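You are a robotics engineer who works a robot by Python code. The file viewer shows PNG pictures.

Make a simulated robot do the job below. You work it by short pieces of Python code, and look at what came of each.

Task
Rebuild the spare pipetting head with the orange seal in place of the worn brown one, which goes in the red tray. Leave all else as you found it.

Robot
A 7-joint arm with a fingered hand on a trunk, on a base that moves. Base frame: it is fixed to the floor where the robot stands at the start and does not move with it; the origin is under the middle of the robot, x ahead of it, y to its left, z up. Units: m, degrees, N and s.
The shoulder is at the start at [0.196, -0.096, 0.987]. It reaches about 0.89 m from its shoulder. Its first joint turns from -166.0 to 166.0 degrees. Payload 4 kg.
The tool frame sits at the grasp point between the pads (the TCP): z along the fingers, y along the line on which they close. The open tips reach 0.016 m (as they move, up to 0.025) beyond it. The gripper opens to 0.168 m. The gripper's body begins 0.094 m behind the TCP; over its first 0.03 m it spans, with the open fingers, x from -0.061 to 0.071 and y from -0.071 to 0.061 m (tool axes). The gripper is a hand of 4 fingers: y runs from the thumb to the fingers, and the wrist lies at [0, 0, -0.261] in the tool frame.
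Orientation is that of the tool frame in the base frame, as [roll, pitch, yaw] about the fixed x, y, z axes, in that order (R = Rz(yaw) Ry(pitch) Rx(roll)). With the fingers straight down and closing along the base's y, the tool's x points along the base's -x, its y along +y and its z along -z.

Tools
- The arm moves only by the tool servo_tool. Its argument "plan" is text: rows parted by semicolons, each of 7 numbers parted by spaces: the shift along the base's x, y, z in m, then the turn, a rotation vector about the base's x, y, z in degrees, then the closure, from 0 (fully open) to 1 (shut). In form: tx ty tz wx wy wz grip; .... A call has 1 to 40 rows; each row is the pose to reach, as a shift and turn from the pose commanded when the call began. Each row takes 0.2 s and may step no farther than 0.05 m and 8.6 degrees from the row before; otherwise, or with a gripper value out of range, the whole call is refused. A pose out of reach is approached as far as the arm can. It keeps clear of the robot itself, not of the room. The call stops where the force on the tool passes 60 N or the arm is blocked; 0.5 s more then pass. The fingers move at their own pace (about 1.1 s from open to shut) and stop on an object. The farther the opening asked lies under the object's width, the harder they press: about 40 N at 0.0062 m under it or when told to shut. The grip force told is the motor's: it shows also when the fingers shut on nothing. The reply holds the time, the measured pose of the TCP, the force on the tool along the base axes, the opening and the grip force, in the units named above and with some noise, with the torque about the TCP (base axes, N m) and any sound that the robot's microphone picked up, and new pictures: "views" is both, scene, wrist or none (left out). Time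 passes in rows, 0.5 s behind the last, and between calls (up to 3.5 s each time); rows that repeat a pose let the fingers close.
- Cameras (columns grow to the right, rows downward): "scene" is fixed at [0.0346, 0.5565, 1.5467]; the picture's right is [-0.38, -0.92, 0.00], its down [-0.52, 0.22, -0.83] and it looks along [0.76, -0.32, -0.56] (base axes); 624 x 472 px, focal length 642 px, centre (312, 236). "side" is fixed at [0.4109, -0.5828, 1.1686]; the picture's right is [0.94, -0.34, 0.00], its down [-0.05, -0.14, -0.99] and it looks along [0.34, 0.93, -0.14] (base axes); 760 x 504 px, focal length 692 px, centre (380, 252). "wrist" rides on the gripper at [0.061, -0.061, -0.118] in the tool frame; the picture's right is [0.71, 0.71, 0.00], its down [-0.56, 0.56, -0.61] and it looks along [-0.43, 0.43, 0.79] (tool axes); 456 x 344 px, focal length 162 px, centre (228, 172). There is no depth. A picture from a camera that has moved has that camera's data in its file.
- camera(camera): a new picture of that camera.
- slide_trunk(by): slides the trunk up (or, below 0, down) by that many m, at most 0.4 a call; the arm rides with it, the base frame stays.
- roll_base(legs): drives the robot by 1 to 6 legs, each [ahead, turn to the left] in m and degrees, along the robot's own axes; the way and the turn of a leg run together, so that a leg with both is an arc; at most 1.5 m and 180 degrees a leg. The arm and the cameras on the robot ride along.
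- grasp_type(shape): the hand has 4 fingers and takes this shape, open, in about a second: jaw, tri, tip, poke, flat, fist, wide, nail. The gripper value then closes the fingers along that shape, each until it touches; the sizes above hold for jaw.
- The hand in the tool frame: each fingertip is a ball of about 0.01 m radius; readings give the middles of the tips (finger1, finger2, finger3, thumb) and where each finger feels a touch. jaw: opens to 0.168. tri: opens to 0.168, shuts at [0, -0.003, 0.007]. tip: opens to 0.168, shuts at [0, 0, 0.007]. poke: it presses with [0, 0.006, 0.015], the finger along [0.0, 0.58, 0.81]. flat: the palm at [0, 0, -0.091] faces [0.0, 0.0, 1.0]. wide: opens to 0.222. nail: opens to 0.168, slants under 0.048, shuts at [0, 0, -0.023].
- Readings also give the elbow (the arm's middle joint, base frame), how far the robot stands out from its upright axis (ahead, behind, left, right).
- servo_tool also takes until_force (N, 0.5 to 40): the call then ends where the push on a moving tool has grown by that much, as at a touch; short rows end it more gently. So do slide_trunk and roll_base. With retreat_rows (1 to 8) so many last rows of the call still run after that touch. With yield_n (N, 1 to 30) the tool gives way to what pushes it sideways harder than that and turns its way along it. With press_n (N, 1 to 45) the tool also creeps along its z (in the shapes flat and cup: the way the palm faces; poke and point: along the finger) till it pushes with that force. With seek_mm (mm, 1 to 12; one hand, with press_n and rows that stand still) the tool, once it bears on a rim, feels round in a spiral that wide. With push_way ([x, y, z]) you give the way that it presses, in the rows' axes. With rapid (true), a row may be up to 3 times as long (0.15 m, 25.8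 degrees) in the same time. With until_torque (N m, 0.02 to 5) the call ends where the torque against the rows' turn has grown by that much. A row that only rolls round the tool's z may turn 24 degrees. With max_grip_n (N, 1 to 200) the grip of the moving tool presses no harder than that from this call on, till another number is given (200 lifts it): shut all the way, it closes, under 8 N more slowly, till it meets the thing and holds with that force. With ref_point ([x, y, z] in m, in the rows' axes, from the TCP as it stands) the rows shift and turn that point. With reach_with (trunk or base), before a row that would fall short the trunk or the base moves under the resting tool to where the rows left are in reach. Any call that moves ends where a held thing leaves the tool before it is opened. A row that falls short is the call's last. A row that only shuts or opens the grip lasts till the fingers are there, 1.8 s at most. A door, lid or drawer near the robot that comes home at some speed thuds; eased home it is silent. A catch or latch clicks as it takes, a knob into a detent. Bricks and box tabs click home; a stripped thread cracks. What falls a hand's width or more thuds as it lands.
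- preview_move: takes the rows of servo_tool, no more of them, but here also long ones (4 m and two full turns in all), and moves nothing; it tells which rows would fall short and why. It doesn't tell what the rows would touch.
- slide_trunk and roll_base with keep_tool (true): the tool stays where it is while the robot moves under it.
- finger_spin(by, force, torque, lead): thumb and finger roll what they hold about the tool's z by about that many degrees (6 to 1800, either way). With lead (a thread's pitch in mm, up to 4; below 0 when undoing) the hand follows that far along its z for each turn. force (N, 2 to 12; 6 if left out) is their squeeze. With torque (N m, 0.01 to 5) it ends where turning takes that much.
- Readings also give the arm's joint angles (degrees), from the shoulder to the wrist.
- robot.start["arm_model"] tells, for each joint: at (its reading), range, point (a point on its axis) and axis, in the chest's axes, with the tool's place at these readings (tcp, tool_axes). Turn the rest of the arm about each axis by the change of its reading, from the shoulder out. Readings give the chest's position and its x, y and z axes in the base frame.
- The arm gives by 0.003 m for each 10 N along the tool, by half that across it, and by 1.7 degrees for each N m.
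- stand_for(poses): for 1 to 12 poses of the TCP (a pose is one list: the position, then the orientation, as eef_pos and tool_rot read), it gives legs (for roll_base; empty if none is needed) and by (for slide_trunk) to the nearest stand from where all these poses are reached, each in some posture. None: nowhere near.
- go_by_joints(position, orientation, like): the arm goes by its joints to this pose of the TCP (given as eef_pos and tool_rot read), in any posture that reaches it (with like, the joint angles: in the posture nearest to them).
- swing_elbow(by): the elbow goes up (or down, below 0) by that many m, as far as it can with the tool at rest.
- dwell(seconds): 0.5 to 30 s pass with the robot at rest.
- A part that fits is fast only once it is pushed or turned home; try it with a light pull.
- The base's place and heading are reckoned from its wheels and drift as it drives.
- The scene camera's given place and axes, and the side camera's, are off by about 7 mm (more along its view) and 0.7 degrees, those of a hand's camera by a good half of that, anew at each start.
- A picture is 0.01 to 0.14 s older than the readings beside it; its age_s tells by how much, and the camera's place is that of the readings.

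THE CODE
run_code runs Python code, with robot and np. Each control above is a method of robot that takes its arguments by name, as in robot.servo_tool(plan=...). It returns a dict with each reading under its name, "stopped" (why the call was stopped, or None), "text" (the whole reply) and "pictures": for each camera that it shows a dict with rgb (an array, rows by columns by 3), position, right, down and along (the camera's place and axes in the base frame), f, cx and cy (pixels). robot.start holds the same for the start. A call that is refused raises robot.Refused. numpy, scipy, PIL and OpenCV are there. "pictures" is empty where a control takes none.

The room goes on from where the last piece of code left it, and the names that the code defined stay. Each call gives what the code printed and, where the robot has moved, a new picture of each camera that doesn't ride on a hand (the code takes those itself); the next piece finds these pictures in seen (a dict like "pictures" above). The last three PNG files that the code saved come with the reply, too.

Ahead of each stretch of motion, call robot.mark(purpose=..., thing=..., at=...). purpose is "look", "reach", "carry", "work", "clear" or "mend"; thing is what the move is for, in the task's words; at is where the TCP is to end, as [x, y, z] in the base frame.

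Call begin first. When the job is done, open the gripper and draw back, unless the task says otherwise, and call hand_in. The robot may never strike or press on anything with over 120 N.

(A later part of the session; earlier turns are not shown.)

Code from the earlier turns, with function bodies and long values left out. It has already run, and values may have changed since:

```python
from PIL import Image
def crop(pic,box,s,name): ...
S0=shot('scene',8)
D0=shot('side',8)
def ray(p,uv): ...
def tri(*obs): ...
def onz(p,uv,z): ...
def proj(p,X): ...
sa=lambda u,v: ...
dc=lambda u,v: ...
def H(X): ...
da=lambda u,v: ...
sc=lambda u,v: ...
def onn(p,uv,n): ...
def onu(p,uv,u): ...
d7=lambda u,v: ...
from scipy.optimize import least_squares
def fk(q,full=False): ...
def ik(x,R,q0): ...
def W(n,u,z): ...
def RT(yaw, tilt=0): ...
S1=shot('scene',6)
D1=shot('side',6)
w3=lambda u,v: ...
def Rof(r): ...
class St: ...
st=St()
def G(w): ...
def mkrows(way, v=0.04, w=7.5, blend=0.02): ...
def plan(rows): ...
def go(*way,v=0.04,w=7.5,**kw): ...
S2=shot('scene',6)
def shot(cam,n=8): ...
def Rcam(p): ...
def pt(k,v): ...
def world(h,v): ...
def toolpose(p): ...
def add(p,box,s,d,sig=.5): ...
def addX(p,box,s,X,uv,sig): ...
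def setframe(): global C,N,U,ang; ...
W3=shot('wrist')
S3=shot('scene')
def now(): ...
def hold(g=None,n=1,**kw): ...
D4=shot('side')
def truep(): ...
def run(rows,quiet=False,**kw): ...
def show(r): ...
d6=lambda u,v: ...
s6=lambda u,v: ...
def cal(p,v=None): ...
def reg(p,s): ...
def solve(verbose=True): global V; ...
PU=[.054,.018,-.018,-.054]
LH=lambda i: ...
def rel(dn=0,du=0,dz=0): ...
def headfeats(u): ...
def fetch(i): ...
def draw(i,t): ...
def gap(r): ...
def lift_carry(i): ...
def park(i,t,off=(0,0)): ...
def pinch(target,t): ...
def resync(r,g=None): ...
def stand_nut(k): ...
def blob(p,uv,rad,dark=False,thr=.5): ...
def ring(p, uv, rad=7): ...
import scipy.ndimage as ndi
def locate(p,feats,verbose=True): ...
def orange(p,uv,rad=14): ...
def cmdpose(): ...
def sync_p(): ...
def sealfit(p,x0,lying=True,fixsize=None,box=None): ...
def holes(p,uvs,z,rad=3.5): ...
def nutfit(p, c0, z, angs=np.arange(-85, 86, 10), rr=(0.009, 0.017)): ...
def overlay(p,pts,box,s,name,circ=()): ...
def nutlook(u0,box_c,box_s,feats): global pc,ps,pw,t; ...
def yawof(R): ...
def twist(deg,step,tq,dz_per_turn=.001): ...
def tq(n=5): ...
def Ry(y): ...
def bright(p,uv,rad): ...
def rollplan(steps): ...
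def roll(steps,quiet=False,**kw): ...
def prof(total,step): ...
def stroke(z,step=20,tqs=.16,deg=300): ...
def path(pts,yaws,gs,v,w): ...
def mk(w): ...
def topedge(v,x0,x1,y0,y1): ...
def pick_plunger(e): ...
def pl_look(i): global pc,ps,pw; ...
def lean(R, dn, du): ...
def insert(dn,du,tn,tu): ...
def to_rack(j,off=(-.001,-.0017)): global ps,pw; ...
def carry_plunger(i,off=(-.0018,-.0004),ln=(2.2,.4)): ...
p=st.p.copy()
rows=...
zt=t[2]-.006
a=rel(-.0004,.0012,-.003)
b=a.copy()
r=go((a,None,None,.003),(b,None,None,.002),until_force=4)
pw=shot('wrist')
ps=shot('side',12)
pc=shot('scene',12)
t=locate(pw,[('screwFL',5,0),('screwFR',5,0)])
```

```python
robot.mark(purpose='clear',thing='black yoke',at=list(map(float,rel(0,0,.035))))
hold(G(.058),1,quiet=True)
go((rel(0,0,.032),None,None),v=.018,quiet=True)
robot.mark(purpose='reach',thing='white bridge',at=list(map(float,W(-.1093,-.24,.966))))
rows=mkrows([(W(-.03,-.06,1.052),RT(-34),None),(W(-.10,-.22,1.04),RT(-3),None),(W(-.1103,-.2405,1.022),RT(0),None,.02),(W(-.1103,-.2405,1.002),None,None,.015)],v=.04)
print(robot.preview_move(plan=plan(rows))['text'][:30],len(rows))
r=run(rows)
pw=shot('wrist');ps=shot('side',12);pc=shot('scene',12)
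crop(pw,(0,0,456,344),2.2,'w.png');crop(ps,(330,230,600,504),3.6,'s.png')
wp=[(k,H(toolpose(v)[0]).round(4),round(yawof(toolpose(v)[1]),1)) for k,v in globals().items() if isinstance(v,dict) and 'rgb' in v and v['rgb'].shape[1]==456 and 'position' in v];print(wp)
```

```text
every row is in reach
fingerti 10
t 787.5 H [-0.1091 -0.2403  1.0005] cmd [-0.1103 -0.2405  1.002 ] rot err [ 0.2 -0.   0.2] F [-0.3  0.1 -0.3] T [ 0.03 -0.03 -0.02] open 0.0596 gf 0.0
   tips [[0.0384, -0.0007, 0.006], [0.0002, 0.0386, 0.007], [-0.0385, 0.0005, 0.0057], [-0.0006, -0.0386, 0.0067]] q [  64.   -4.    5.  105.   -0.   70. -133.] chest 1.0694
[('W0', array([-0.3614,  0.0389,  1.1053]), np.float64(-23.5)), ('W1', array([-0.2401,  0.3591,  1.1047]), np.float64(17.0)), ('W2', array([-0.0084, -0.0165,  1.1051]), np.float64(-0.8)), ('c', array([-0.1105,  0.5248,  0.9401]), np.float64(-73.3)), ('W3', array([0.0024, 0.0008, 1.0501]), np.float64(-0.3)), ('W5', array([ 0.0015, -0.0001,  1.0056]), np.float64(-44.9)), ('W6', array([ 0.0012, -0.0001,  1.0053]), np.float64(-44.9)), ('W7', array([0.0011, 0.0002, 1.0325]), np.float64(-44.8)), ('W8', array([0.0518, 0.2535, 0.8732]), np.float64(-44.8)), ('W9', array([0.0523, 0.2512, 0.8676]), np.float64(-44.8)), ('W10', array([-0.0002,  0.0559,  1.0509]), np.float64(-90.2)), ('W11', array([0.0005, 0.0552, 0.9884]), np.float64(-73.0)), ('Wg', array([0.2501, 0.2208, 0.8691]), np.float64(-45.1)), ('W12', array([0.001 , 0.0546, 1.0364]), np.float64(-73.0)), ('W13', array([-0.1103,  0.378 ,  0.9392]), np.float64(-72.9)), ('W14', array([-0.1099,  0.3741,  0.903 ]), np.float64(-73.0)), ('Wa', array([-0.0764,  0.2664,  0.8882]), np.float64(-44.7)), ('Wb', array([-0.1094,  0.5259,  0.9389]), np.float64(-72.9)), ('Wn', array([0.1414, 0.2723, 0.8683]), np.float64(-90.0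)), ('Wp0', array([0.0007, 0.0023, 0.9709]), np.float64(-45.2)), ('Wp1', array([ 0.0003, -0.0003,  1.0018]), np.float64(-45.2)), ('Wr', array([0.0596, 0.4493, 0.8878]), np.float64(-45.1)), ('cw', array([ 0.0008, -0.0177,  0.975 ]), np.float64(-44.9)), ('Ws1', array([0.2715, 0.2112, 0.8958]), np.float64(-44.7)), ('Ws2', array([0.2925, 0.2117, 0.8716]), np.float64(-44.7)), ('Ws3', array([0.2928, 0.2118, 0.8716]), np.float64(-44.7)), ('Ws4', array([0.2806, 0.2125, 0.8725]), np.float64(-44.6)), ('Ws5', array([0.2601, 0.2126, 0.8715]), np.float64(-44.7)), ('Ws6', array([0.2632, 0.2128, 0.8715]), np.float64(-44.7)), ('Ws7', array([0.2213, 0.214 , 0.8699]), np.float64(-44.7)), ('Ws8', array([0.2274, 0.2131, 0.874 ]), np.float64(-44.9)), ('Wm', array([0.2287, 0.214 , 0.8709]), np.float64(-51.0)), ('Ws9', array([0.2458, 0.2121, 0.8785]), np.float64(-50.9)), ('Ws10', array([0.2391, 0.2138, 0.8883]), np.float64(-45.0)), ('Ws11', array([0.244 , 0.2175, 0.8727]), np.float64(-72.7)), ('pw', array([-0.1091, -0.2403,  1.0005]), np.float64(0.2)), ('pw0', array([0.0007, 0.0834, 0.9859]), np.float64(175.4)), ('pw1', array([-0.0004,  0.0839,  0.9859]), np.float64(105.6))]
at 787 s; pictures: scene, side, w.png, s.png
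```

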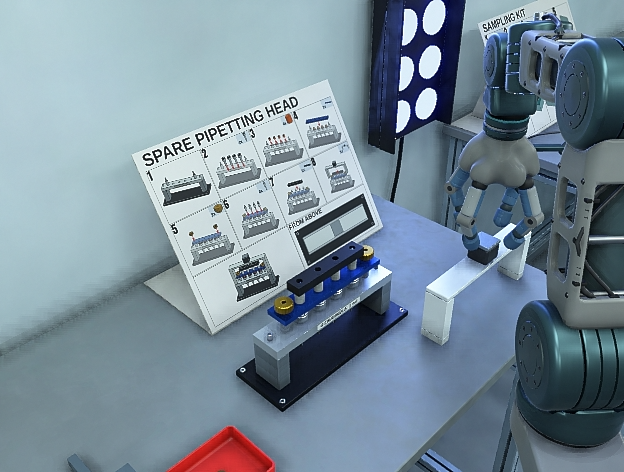

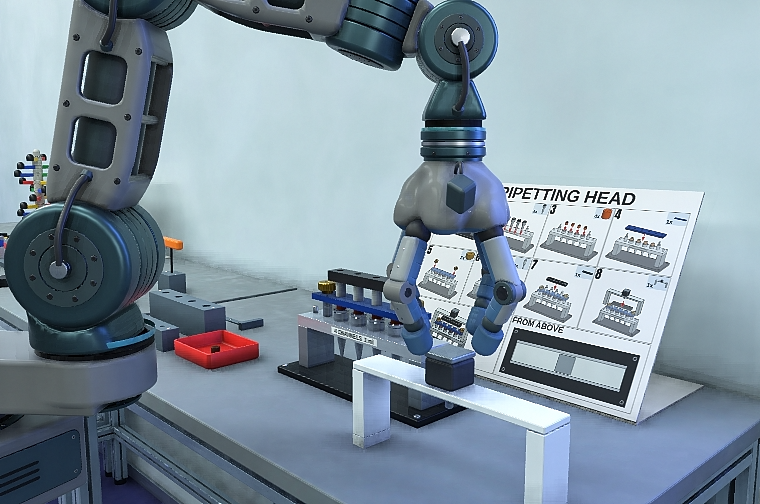

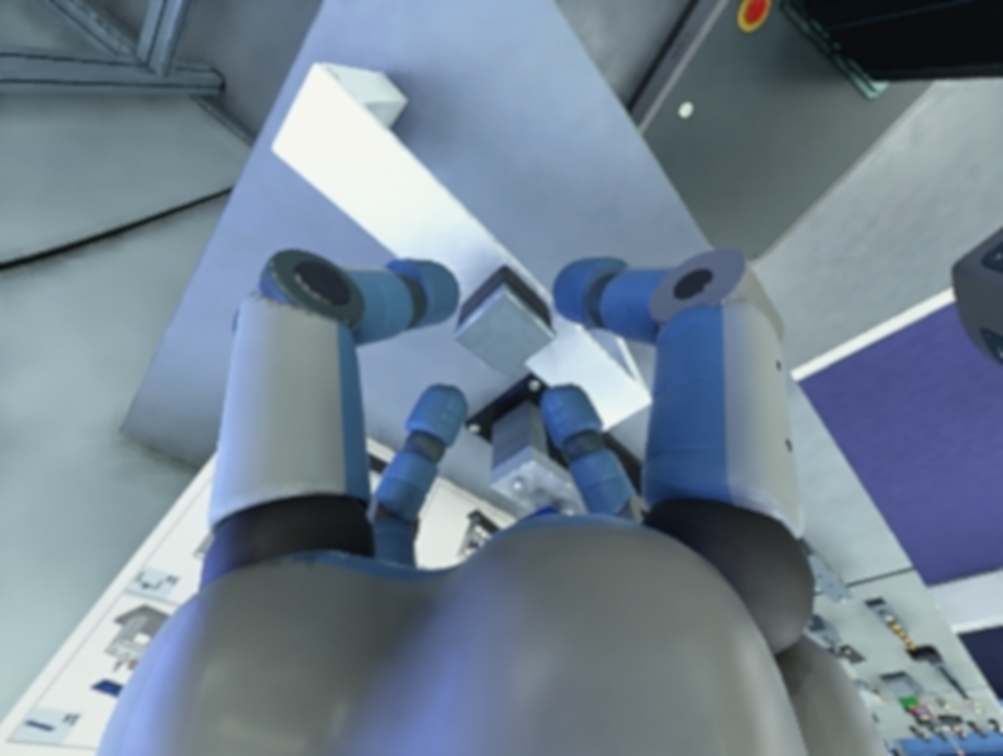

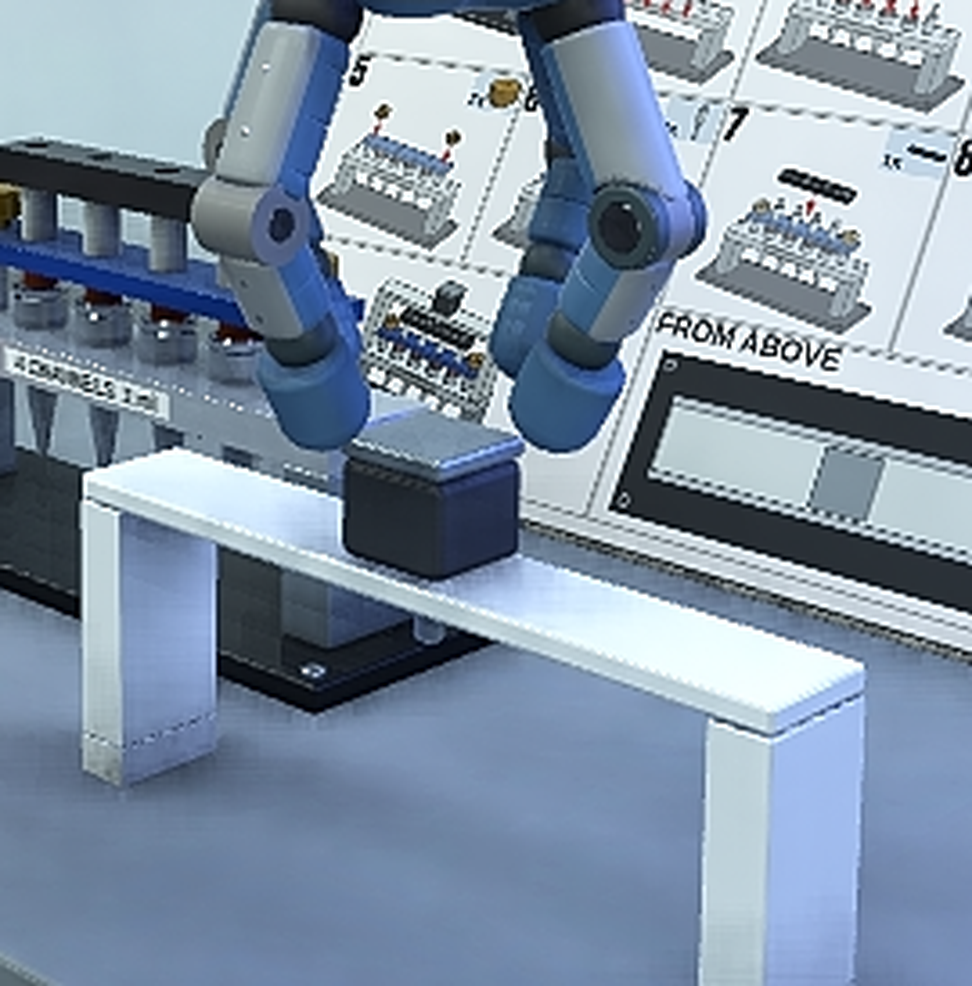

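```python
c=cal(pw);x=H(toolpose(pw)[0])
P_=np.array([H(onz(c,np.array(uv)/2.2,.9772))-x for uv in[(504,286),(455,338),(556,338),(506,379)]]);print(P_,P_.mean(0))
E=np.array([H(onz(c,np.array(uv)/2.2,.9433))-x for uv in[(316,63),(273,147),(652,400),(606,430)]]);print(E)
overlay(pw,[W(x[0],x[1],.9772)]+[W(x[0]+a*.018,x[1]+b*.018,.9772) for a in(-1,1) for b in(-1,1)],(195,110,265,180),13,'w.png')
crop(W3,(0,0,456,344),2.2,'w0.png')
```

```text
[[-0.0178 -0.0179 -0.0233]
 [ 0.0165 -0.0158 -0.0233]
 [-0.017   0.0173 -0.0233]
 [ 0.0167  0.0183 -0.0233]] [-0.0004  0.0005 -0.0233]
[[-0.0195 -0.1188 -0.0572]
 [ 0.0179 -0.119  -0.0572]
 [-0.0205  0.1175 -0.0572]
 [ 0.0174  0.1199 -0.0572]]
at 787 s; pictures: w.png, w0.png
```

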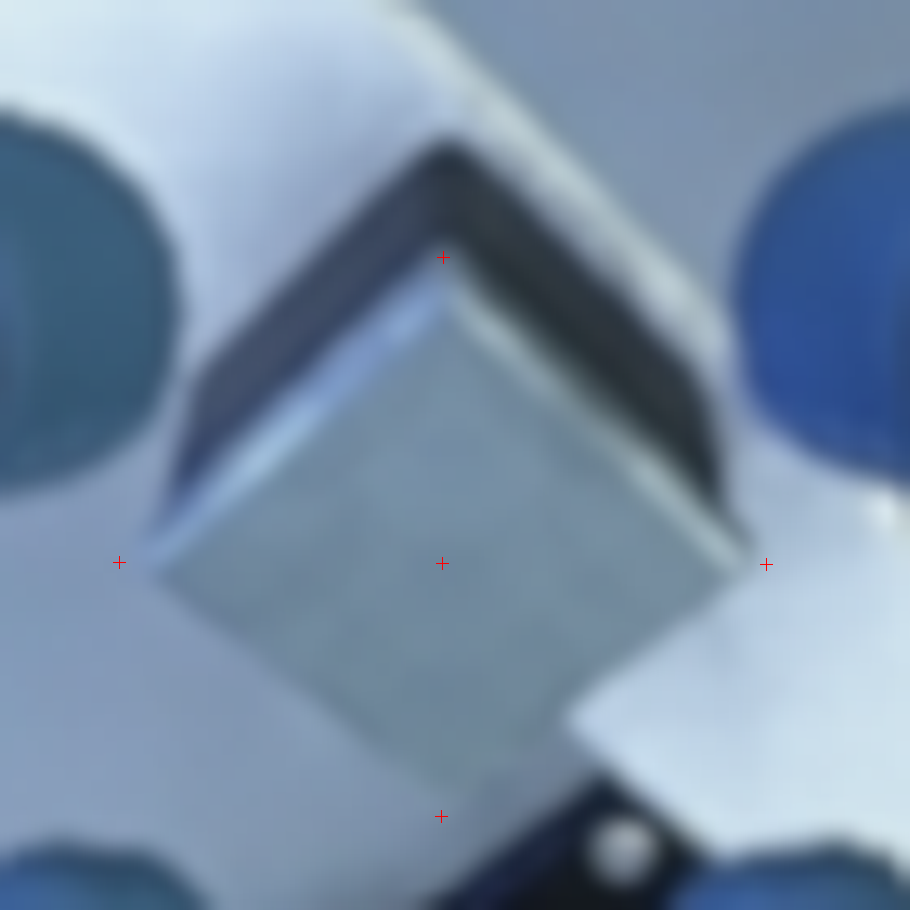

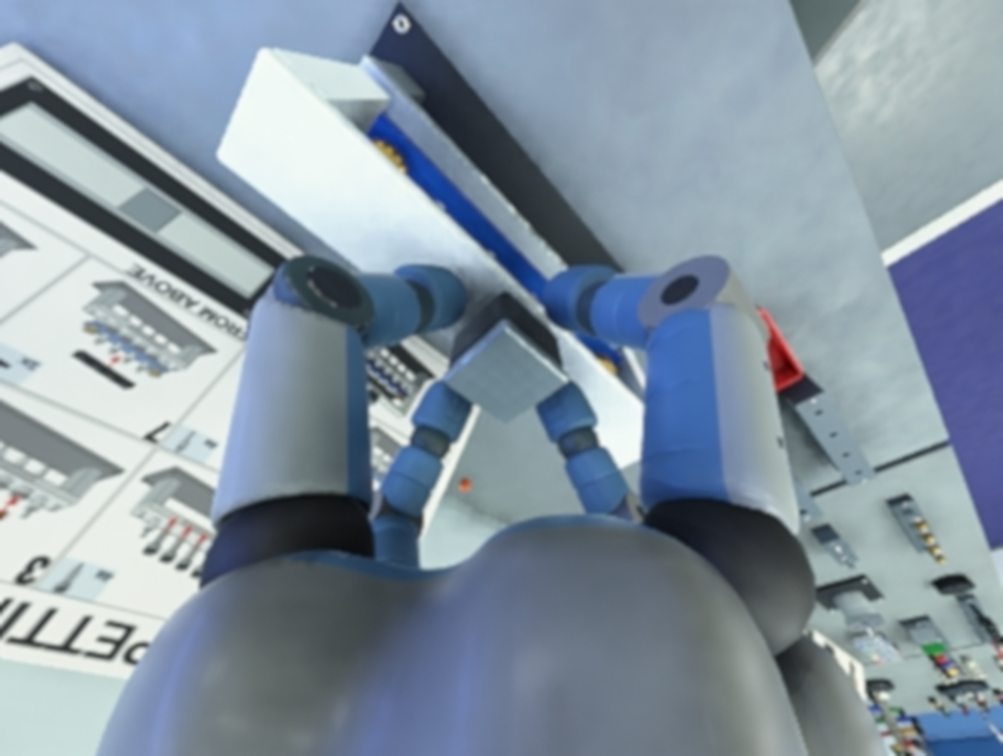

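```python
p=rel(-.0005,.0004,0);p[2]=.967
r=go((p,None,None),v=.014,quiet=True)
r=run([(p,st.R,1.),(p,st.R,1.)],max_grip_n=24)
assert not r['stopped'] and .025<r['opening']<.04
pw=shot('wrist');Wb0=pw
robot.mark(purpose='carry',thing='white bridge',at=list(map(float,W(0,0,1.05))))
r=go((rel(0,0,.008),None,None,.005),(W(-.11,-.238,1.02),None,None,.02))
pw=shot('wrist');ps=shot('side',12)
crop(pw,(0,0,456,344),2.2,'w.png');crop(ps,(330,230,600,504),3.6,'s.png')
```

```text
t 790.3 H [-0.1099 -0.2392  0.9654] cmd [-0.1108 -0.2401  0.967 ] rot err [ 0.3 -0.2  0.1] F [-0.3 -0.4 -0.1] T [ 0.   -0.02  0.02] open 0.0302 gf 16.7
   tips [[0.0236, 0.0001, 0.0063], [0.0001, 0.0237, 0.0072], [-0.0255, 0.0003, 0.0076], [0.001, -0.0253, 0.0076]] q [  64.   -4.    7.  110.   -0.   63. -133.] chest 1.0694
   > mean force: [0.28, -0.13, 0.06]
   > touch: [[0.0169, -0.0003, 0.0069], [0.0004, 0.0187, 0.0077], [-0.0197, -0.0007, 0.0069], [0.0009, -0.0182, 0.0071]]
t 791.7 H [-0.1087 -0.2381  1.0177] cmd [-0.11  -0.238  1.02 ] rot err [ 0.1 -0.2  0.1] F [ 0.1  0.4 -3.2] T [-0.01  0.03 -0.02] open 0.0302 gf 23.6
   tips [[0.0232, 0.0002, 0.0061], [0.0001, 0.0237, 0.0072], [-0.0255, 0.0003, 0.0076], [-0.0006, -0.0245, 0.0061]] q [  64.   -4.    4.  103.   -0.   73. -133.] chest 1.0694
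   > touch: [[0.0161, -0.0005, 0.0057], [-0.0004, 0.018, 0.0074], [-0.02, -0.0001, 0.0071], [-0.0002, -0.0176, 0.0058]]
at 792 s; pictures: scene, side, w.png, s.png
```

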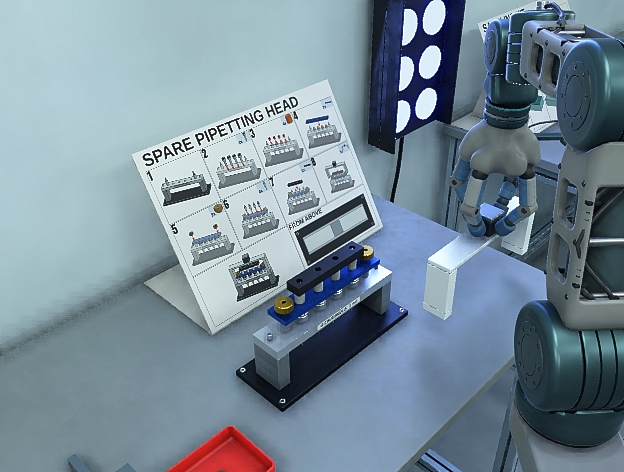

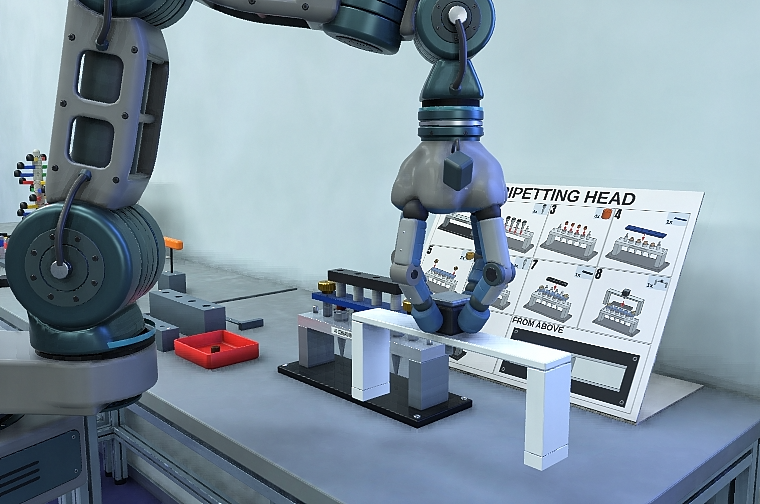

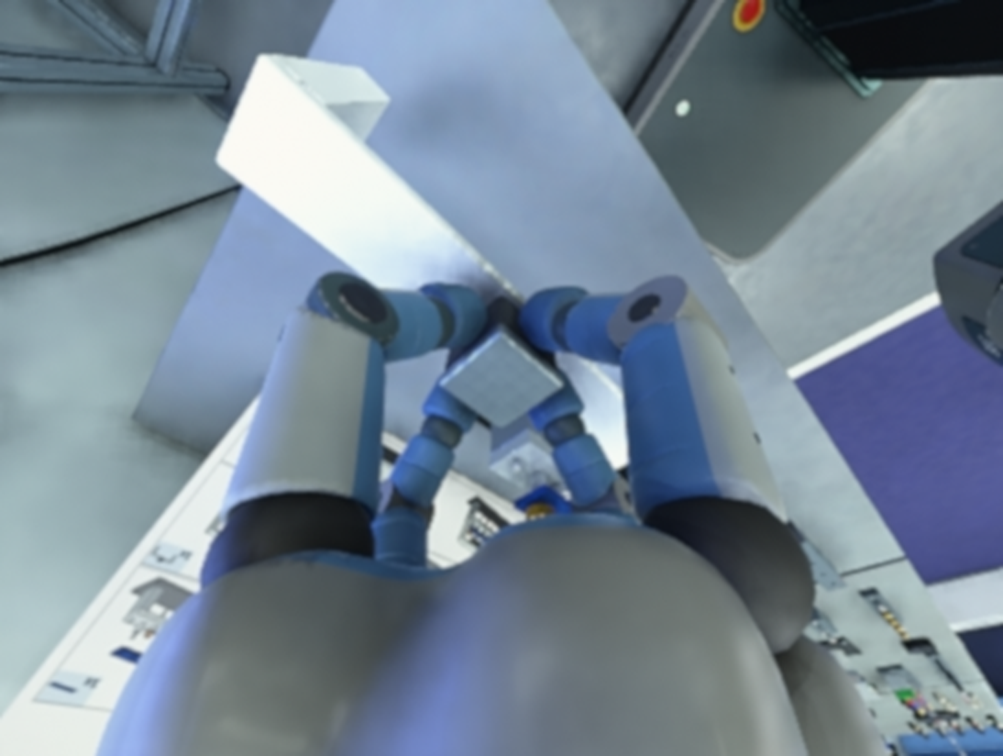

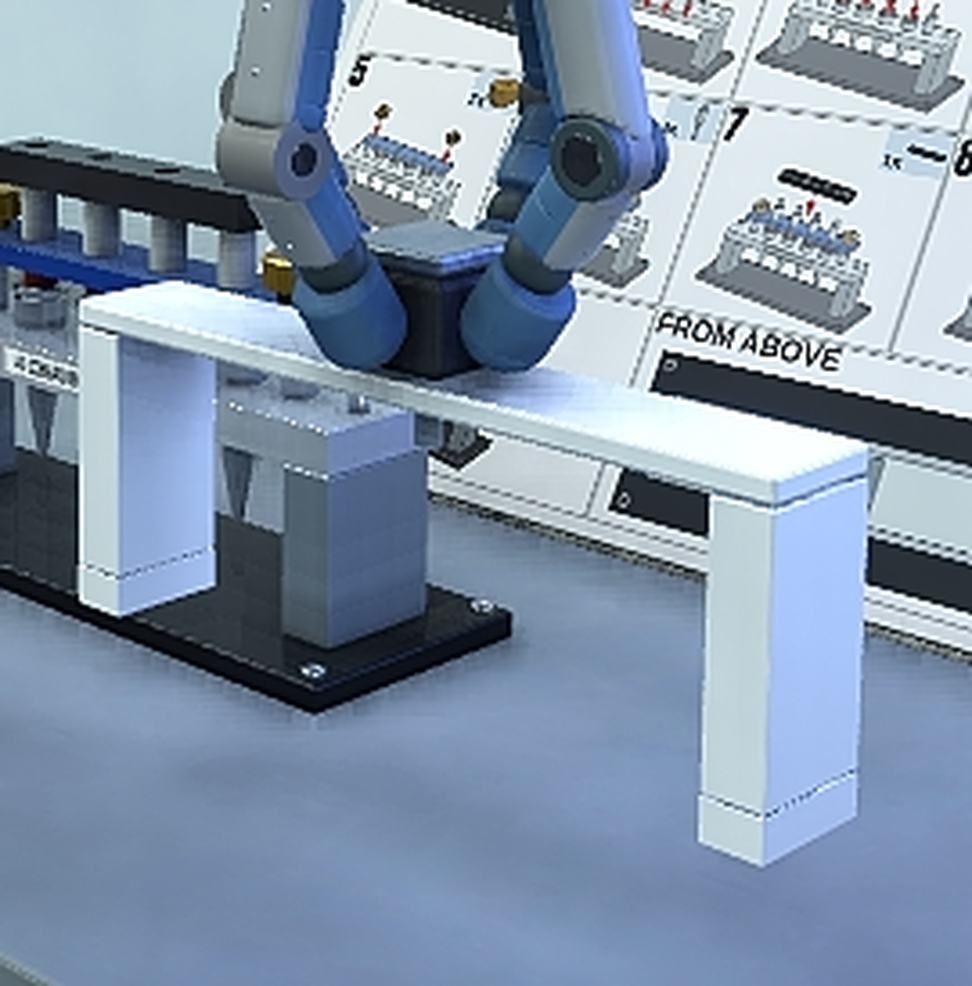

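```python
rows=mkrows([(W(-.10,-.19,1.075),None,None),(W(-.075,-.05,1.115),None,None),(W(-.035,-.001,1.118),None,None,.025),(W(-.0012,-.001,1.115),None,None,.018),(W(-.0012,-.001,1.092),None,None,.012)],v=.035)
print(robot.preview_move(plan=plan(rows))['text'][:30],len(rows))
r=run(rows)
pw=shot('wrist');ps=shot('side',12);pc=shot('scene',12)
crop(pw,(0,0,456,344),2.2,'w.png')
def pair(a,b,box,s,name):
    Image.fromarray(np.hstack([np.asarray(Image.fromarray(v['rgb']).crop(box).resize((int((box[2]-box[0])*s),int((box[3]-box[1])*s)),Image.LANCZOS)) for v in (a,b)])).save(name)
pair(ps,D0,(290,190,470,370),4.5,'s.png')
sc=[(k,np.round(v['position'],3)) for k,v in globals().items() if isinstance(v,dict) and 'rgb' in v and v['rgb'].shape[1]==624];print(sc)
crop(pc,(230,180,420,370),5,'c.png')
```

```text
every row is in reach
fingerti 14
t 795.0 H [-0.0013 -0.0012  1.0908] cmd [-0.0012 -0.001   1.092 ] rot err [ 0.2 -0.1  0.1] F [-0.   0.7 -4.1] T [-0.02 -0.01 -0.02] open 0.0302 gf 24.0
   tips [[0.0232, 0.0002, 0.0061], [0.0001, 0.0237, 0.0072], [-0.0255, 0.0003, 0.0076], [-0.0006, -0.0245, 0.0061]] q [  37.  -10.   -1.   94.   -1.   87. -100.] chest 1.0694
   > touch: [[0.0162, -0.0001, 0.0062], [0.0002, 0.0173, 0.0065], [-0.0196, -0.0002, 0.0075], [0.0002, -0.0175, 0.0054]]
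[('S0', array([0.035, 0.556, 1.547])), ('S1', array([0.035, 0.556, 1.547])), ('S2', array([0.035, 0.556, 1.547])), ('S3', array([0.035, 0.556, 1.547])), ('S4', array([0.035, 0.556, 1.547])), ('cS', array([0.033, 0.558, 1.548])), ('S5', array([0.035, 0.556, 1.547])), ('S7', array([0.035, 0.556, 1.547])), ('S9', array([0.035, 0.556, 1.547])), ('S10', array([0.035, 0.556, 1.547])), ('S11', array([0.035, 0.556, 1.547])), ('S12', array([0.035, 0.556, 1.547])), ('Sa', array([0.035, 0.556, 1.547])), ('Sq', array([0.035, 0.556, 1.547])), ('pc', array([0.035, 0.556, 1.547])), ('cA', array([0.035, 0.556, 1.547]))]
at 795 s; pictures: scene, side, w.png, s.png, c.png
```

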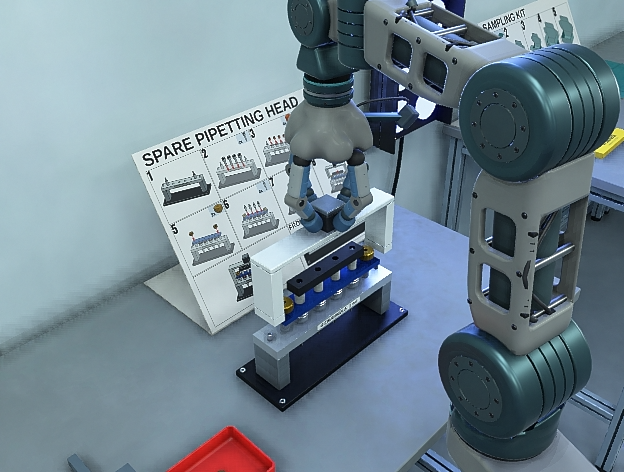

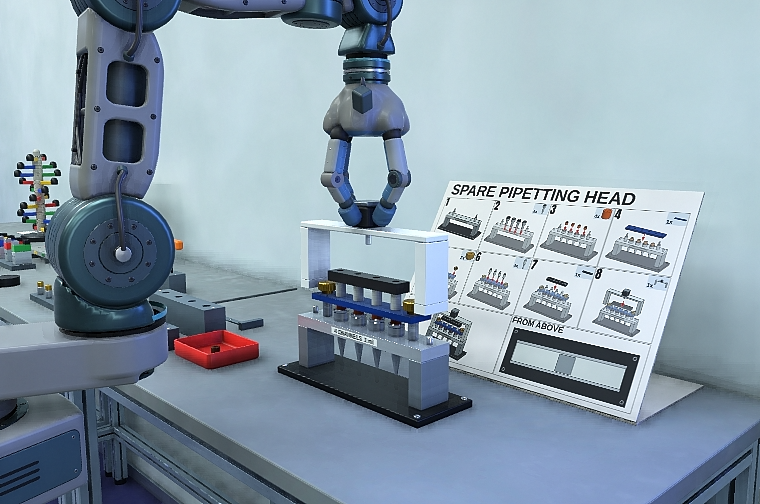

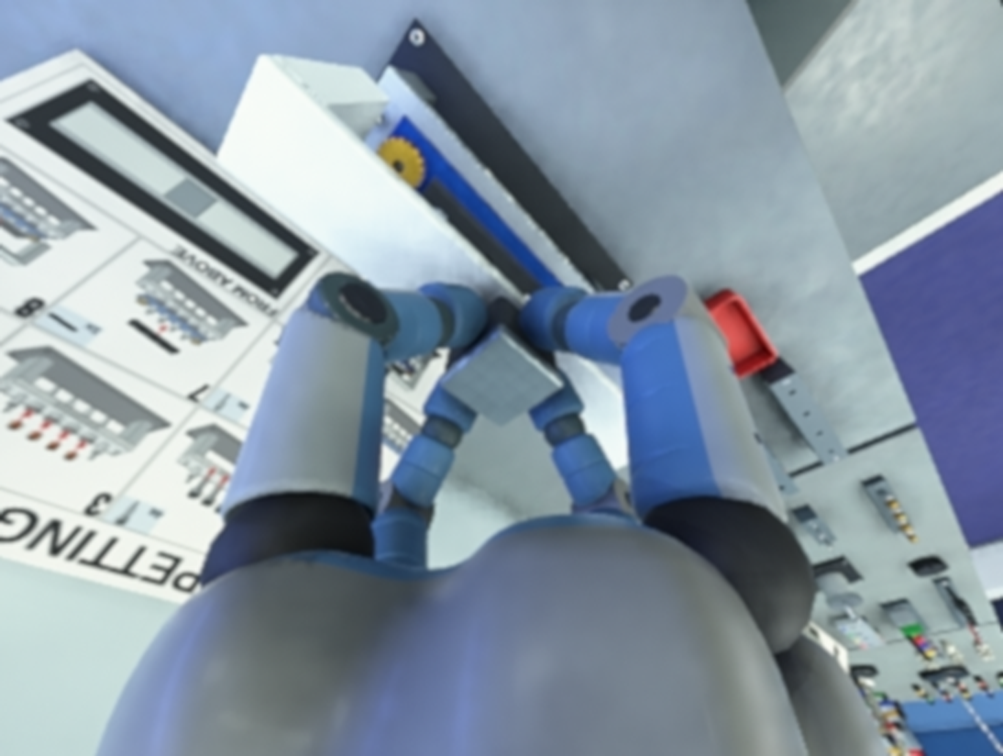

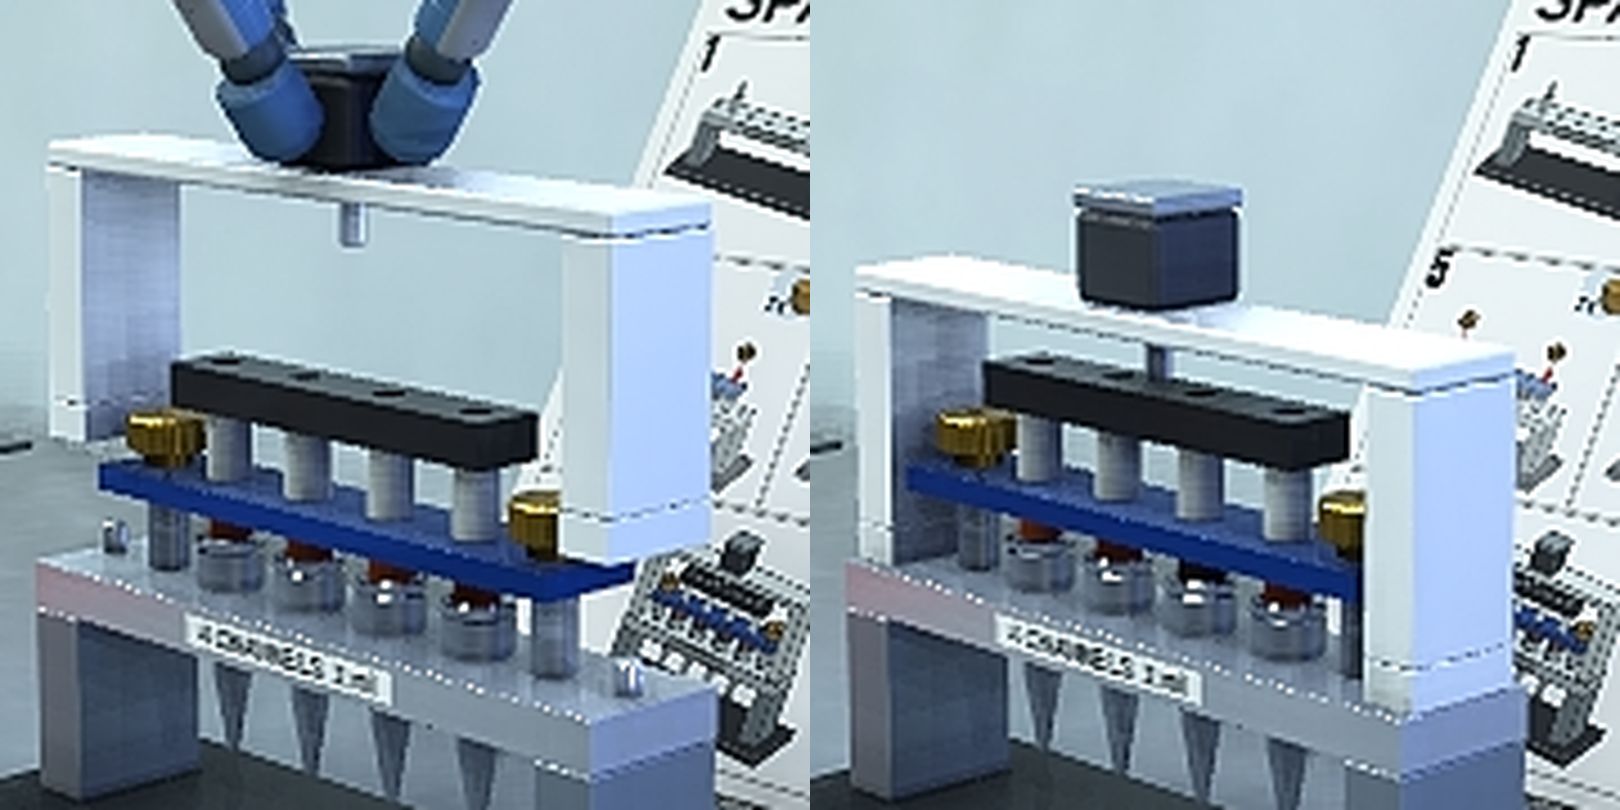

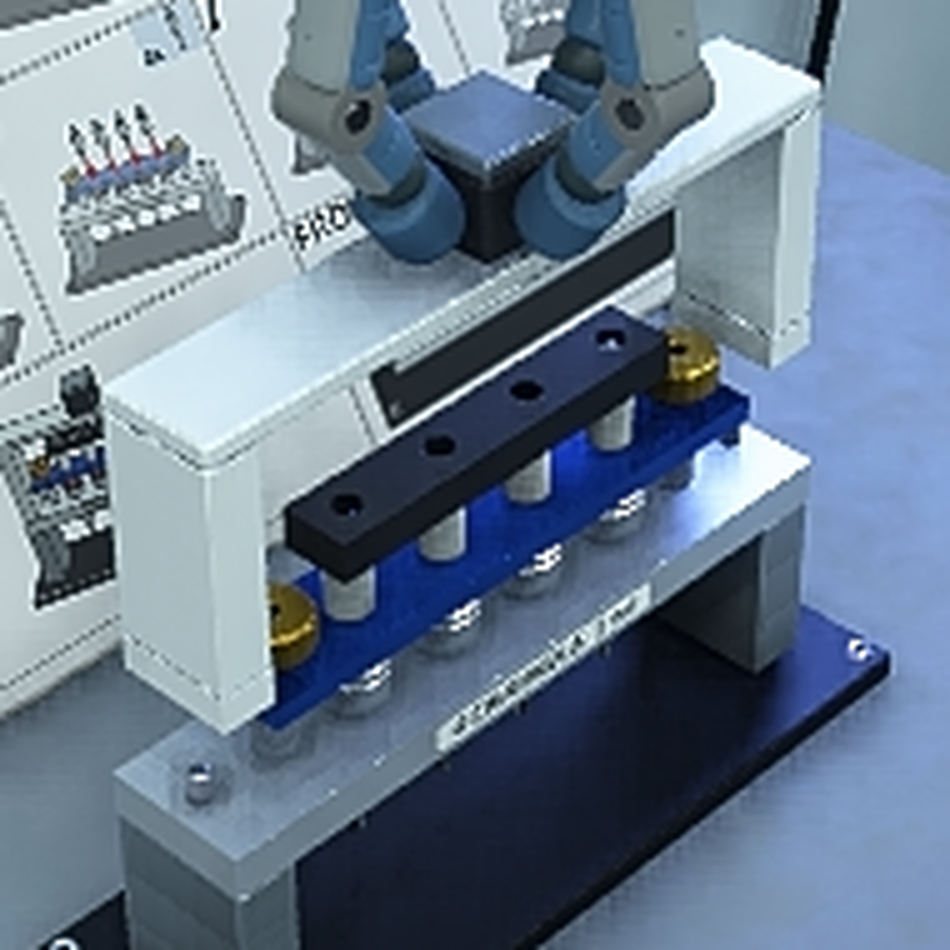

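```python
def edge_res(p,n_,u_,zs,win=2.6):
    c=cal(p);a=p['rgb'].astype(float);out=[]
    for z in zs:
        o=proj(c,W(n_,u_,z));xs=np.arange(-win-1,win+1.01,.1)
        pr=np.stack([np.mean([ndi.map_coordinates(a[...,k],[np.full_like(xs,o[1]-.5+dy),o[0]-.5+xs],order=1) for dy in(-1,0,1)],0) for k in range(3)])
        g=np.linalg.norm(ndi.gaussian_filter1d(pr,5,axis=1,order=1),axis=0);g[:10]=0;g[-10:]=0;i=np.argmax(g)
        out.append((z,xs[i],g[i]))
    return np.array(out)
ES=[(-.018,.119),(-.018,.102),(.018,.102),(-.018,-.102),(-.018,-.119),(.018,-.119)]
EC=[(.018,.119),(-.018,.119),(-.018,.102),(.018,-.102),(-.018,-.102),(-.018,-.119)]
def bridge_fit(ps,pc,dz,Dref=D0,Sref=S1,verbose=True):
    A=[];b=[];zs=np.linspace(.94,1.014,14)
    for p,ref,E in((ps,Dref,ES),(pc,Sref,EC)):
        c=cal(p)
        for n_,u_ in E:
            e0=edge_res(ref,n_,u_,zs);e1=edge_res(p,n_,u_,zs+dz)
            ok=e0[:,2]>.6
            if ok.sum()<4: continue
            m0=np.median(e0[ok,1]);good=ok&(abs(e0[:,1]-m0)<.6)
            if good.sum()<5: continue
            m0=e0[good,1].mean()
            if verbose: print(p.get('cam'),n_,u_,round(m0,2),good.sum(),(e1[:,1]-m0).round(1))
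            for z,x_,g in e1:
                if g<.6: continue
                o=proj(c,W(n_,u_,z))[0];jn=(proj(c,W(n_+.001,u_,z))[0]-o);ju=(proj(c,W(n_,u_+.001,z))[0]-o);h=(z-dz-.9333)*1000*np.pi/180
                A.append([jn,ju,(-u_*jn+n_*ju)*1000*np.pi/180,jn*h,ju*h]);b.append(x_-m0)
    A=np.array(A);b=np.array(b);s=least_squares(lambda x:A@x-b,np.zeros(5),loss='cauchy',f_scale=.25)
    print('feet dn,du (mm), yaw, top leans to +n, +u (deg):',s.x.round(2),'n',len(b),'med',np.median(abs(s.fun)).round(2));return s.x
f=bridge_fit(ps,pc,.042)
pair(pc,S1,(230,180,420,370),4.2,'c.png')
```

```text
side -0.018 0.119 -1.79 14 [ 0.6  0.6  0.7  0.8  0.9  1.  -0.   1.1  1.2  1.2  1.3  1.4  1.4  0.6]
side -0.018 0.102 -1.5 14 [1.  0.9 0.4 0.4 0.4 0.4 0.5 0.5 0.6 0.6 0.7 0.8 0.8 0.9]
side -0.018 -0.102 -0.44 10 [ 0.8  1.4  1.6 -2.2 -1.6  0.7 -1.4  0.4  1.5  1.5  1.4  1.4  1.4  1.3]
side -0.018 -0.119 0.02 13 [ 1.1 -2.6  0.9  0.9  1.7  1.8  1.8  1.8  1.8  1.7  1.6  1.6  1.5  1.5]
side 0.018 -0.119 2.18 14 [0.4 0.4 0.4 0.4 0.4 0.4 0.4 0.4 0.4 0.4 0.4 0.4 0.4 0.4]
scene 0.018 0.119 2.58 8 [-3.4 -3.4 -3.5 -3.4 -4.  -3.9 -3.7 -3.5 -3.4 -3.7 -3.9 -4.2 -4.  -3.8]
scene -0.018 0.119 -0.92 8 [1.1 1.3 1.4 0.8 0.9 1.1 1.3 0.9 0.7 0.9 1.2 0.5 0.5 0.7]
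scene -0.018 0.102 -0.02 13 [1.6 1.1 1.1 1.2 1.3 1.2 0.8 0.9 1.1 1.1 0.7 0.6 0.7 0.5]
scene 0.018 -0.102 0.3 5 [-1.9  0.4  0.3 -1.5  0.1  0.  -0.1 -0.4  2.3  0.5 -2.4  0.1  1.6 -2.9]
scene -0.018 -0.102 1.24 14 [0.7 1.  1.2 1.  0.8 0.6 0.5 0.6 1.  0.8 0.6 0.5 0.4 0.9]
scene -0.018 -0.119 1.65 14 [1.  0.7 0.7 0.4 0.8 0.9 0.8 0.6 0.4 0.6 0.8 0.6 0.4 0.3]
feet dn,du (mm), yaw, top leans to +n, +u (deg): [-0.46 -1.68  0.07  0.75  0.05] n 152 med 0.28
at 795 s; pictures: c.png
```

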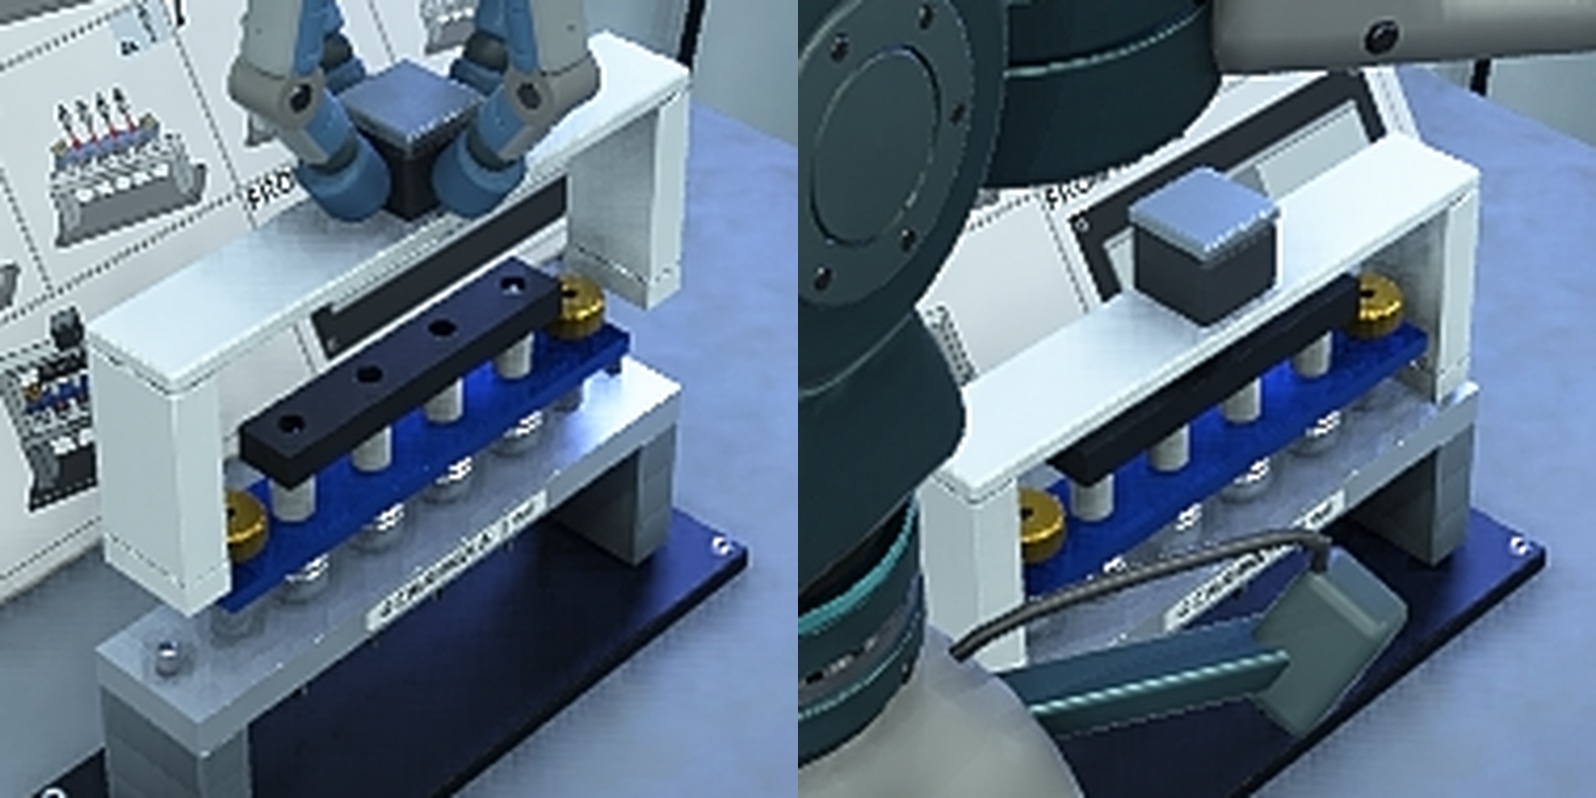

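```python
w_=.0205
ES=[(-w_,.1195),(-w_,.1025),(w_,.1025),(-w_,-.1025),(-w_,-.1195),(w_,-.1195)]
EC=[(w_,.1195),(-w_,.1195),(-w_,.1025),(w_,-.1025),(-w_,-.1025),(-w_,-.1195)]
f=bridge_fit(ps,pc,.042)
for S_ in (S0,S2,S3): bridge_fit(ps,pc,.042,D1,S_,False)
```

```text
side -0.0205 0.1195 -0.14 14 [0.5 0.5 0.6 0.7 0.8 0.9 0.  1.  1.1 1.2 1.2 1.3 1.4 0.5]
side -0.0205 0.1025 0.14 14 [1.  1.  0.5 0.4 0.5 0.5 0.5 0.6 0.6 0.7 0.8 0.8 0.9 1. ]
side -0.0205 -0.1025 0.72 9 [ 0.8  1.6 -3.1 -0.9 -3.3 -3.3 -1.4  0.4  1.6  1.6  1.5  1.5  1.5  1.4]
side -0.0205 -0.1195 1.17 13 [ 1.  -3.   0.8  0.8  1.4  1.4  1.4  1.4  1.4  1.4  1.4  1.4  1.4  1.4]
side 0.0205 -0.1195 0.56 8 [1.1 1.7 1.1 1.  1.  0.8 0.9 1.7 0.8 0.8 0.7 0.7 2.  1.1]
scene 0.0205 0.1195 0.9 5 [-0.2 -2.6 -0.3 -0.1 -0.8 -0.7 -0.4 -0.3 -3.5 -0.5 -0.9 -0.9 -0.7 -0.5]
scene -0.0205 0.1195 -1.93 7 [1.4 1.3 1.4 1.1 0.9 1.  1.3 1.2 0.7 0.9 1.1 0.6 0.5 0.7]
scene -0.0205 0.1025 -0.94 11 [1.5 1.4 0.9 1.1 1.2 1.2 0.8 0.8 0.9 0.9 0.9 0.5 0.6 0.5]
scene 0.0205 -0.1025 1.15 6 [-1.8  0.7  0.6 -0.7  0.3  0.1  0.1 -0.   0.8 -3.8 -1.9  0.7 -3.8 -1.9]
scene -0.0205 -0.1025 -0.29 14 [0.7 0.7 1.1 1.  0.8 0.6 0.5 0.5 1.  0.8 0.6 0.4 0.3 0.7]
scene -0.0205 -0.1195 0.14 14 [1.  0.7 0.6 0.5 0.6 0.9 0.7 0.5 0.4 0.3 0.8 0.5 0.4 0.2]
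feet dn,du (mm), yaw, top leans to +n, +u (deg): [-0.33 -1.82  0.11  0.68  0.23] n 153 med 0.22
feet dn,du (mm), yaw, top leans to +n, +u (deg): [-0.27 -1.9   0.1   0.64  0.25] n 153 med 0.19
feet dn,du (mm), yaw, top leans to +n, +u (deg): [-0.26 -1.89  0.1   0.64  0.25] n 153 med 0.2
feet dn,du (mm), yaw, top leans to +n, +u (deg): [-0.23 -1.86  0.09  0.62  0.23] n 153 med 0.2
at 795 s; pictures: none, as the robot has not moved
```

```python
R=lean(st.R,.6,.2);a=rel(-.0009,.0014,-.005);b=a.copy();b[2]=1.063
r=go((a,R,None,.004),(b,None,None,.005),until_force=4)
ps=shot('side',12);pc=shot('scene',12)
dz=truep()[0][2]-1.0487;print(dz)
f=bridge_fit(ps,pc,dz,D1,S0,False);f=bridge_fit(ps,pc,dz,D0,S3,False)
pair(ps,D0,(290,190,470,370),4.5,'s.png')
```

```text
t 797.2 H [-0.0003  0.0006  1.0627] cmd [-0.0021  0.0004  1.063 ] rot err [ 0.  -0.2  0.1] F [ 0.3 -0.9 -4.1] T [ 0.01 -0.   -0.01] open 0.03 gf 23.7
   tips [[0.0232, 0.0002, 0.0061], [0.0001, 0.0237, 0.0072], [-0.0255, 0.0003, 0.0076], [0.0001, -0.025, 0.007]] q [  37.  -10.   -2.  101.   -1.   80. -100.] chest 1.0694
   > touch: [[0.0158, 0.0, 0.0055], [0.0001, 0.0173, 0.0068], [-0.0197, -0.0001, 0.0066], [0.0006, -0.0178, 0.0064]]
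0.014040142334206251
feet dn,du (mm), yaw, top leans to +n, +u (deg): [ 0.67 -1.06  0.02 -0.03  0.46] n 154 med 0.19
feet dn,du (mm), yaw, top leans to +n, +u (deg): [ 0.69 -1.    0.03 -0.07  0.45] n 154 med 0.18
at 797 s; pictures: scene, side, s.png
```

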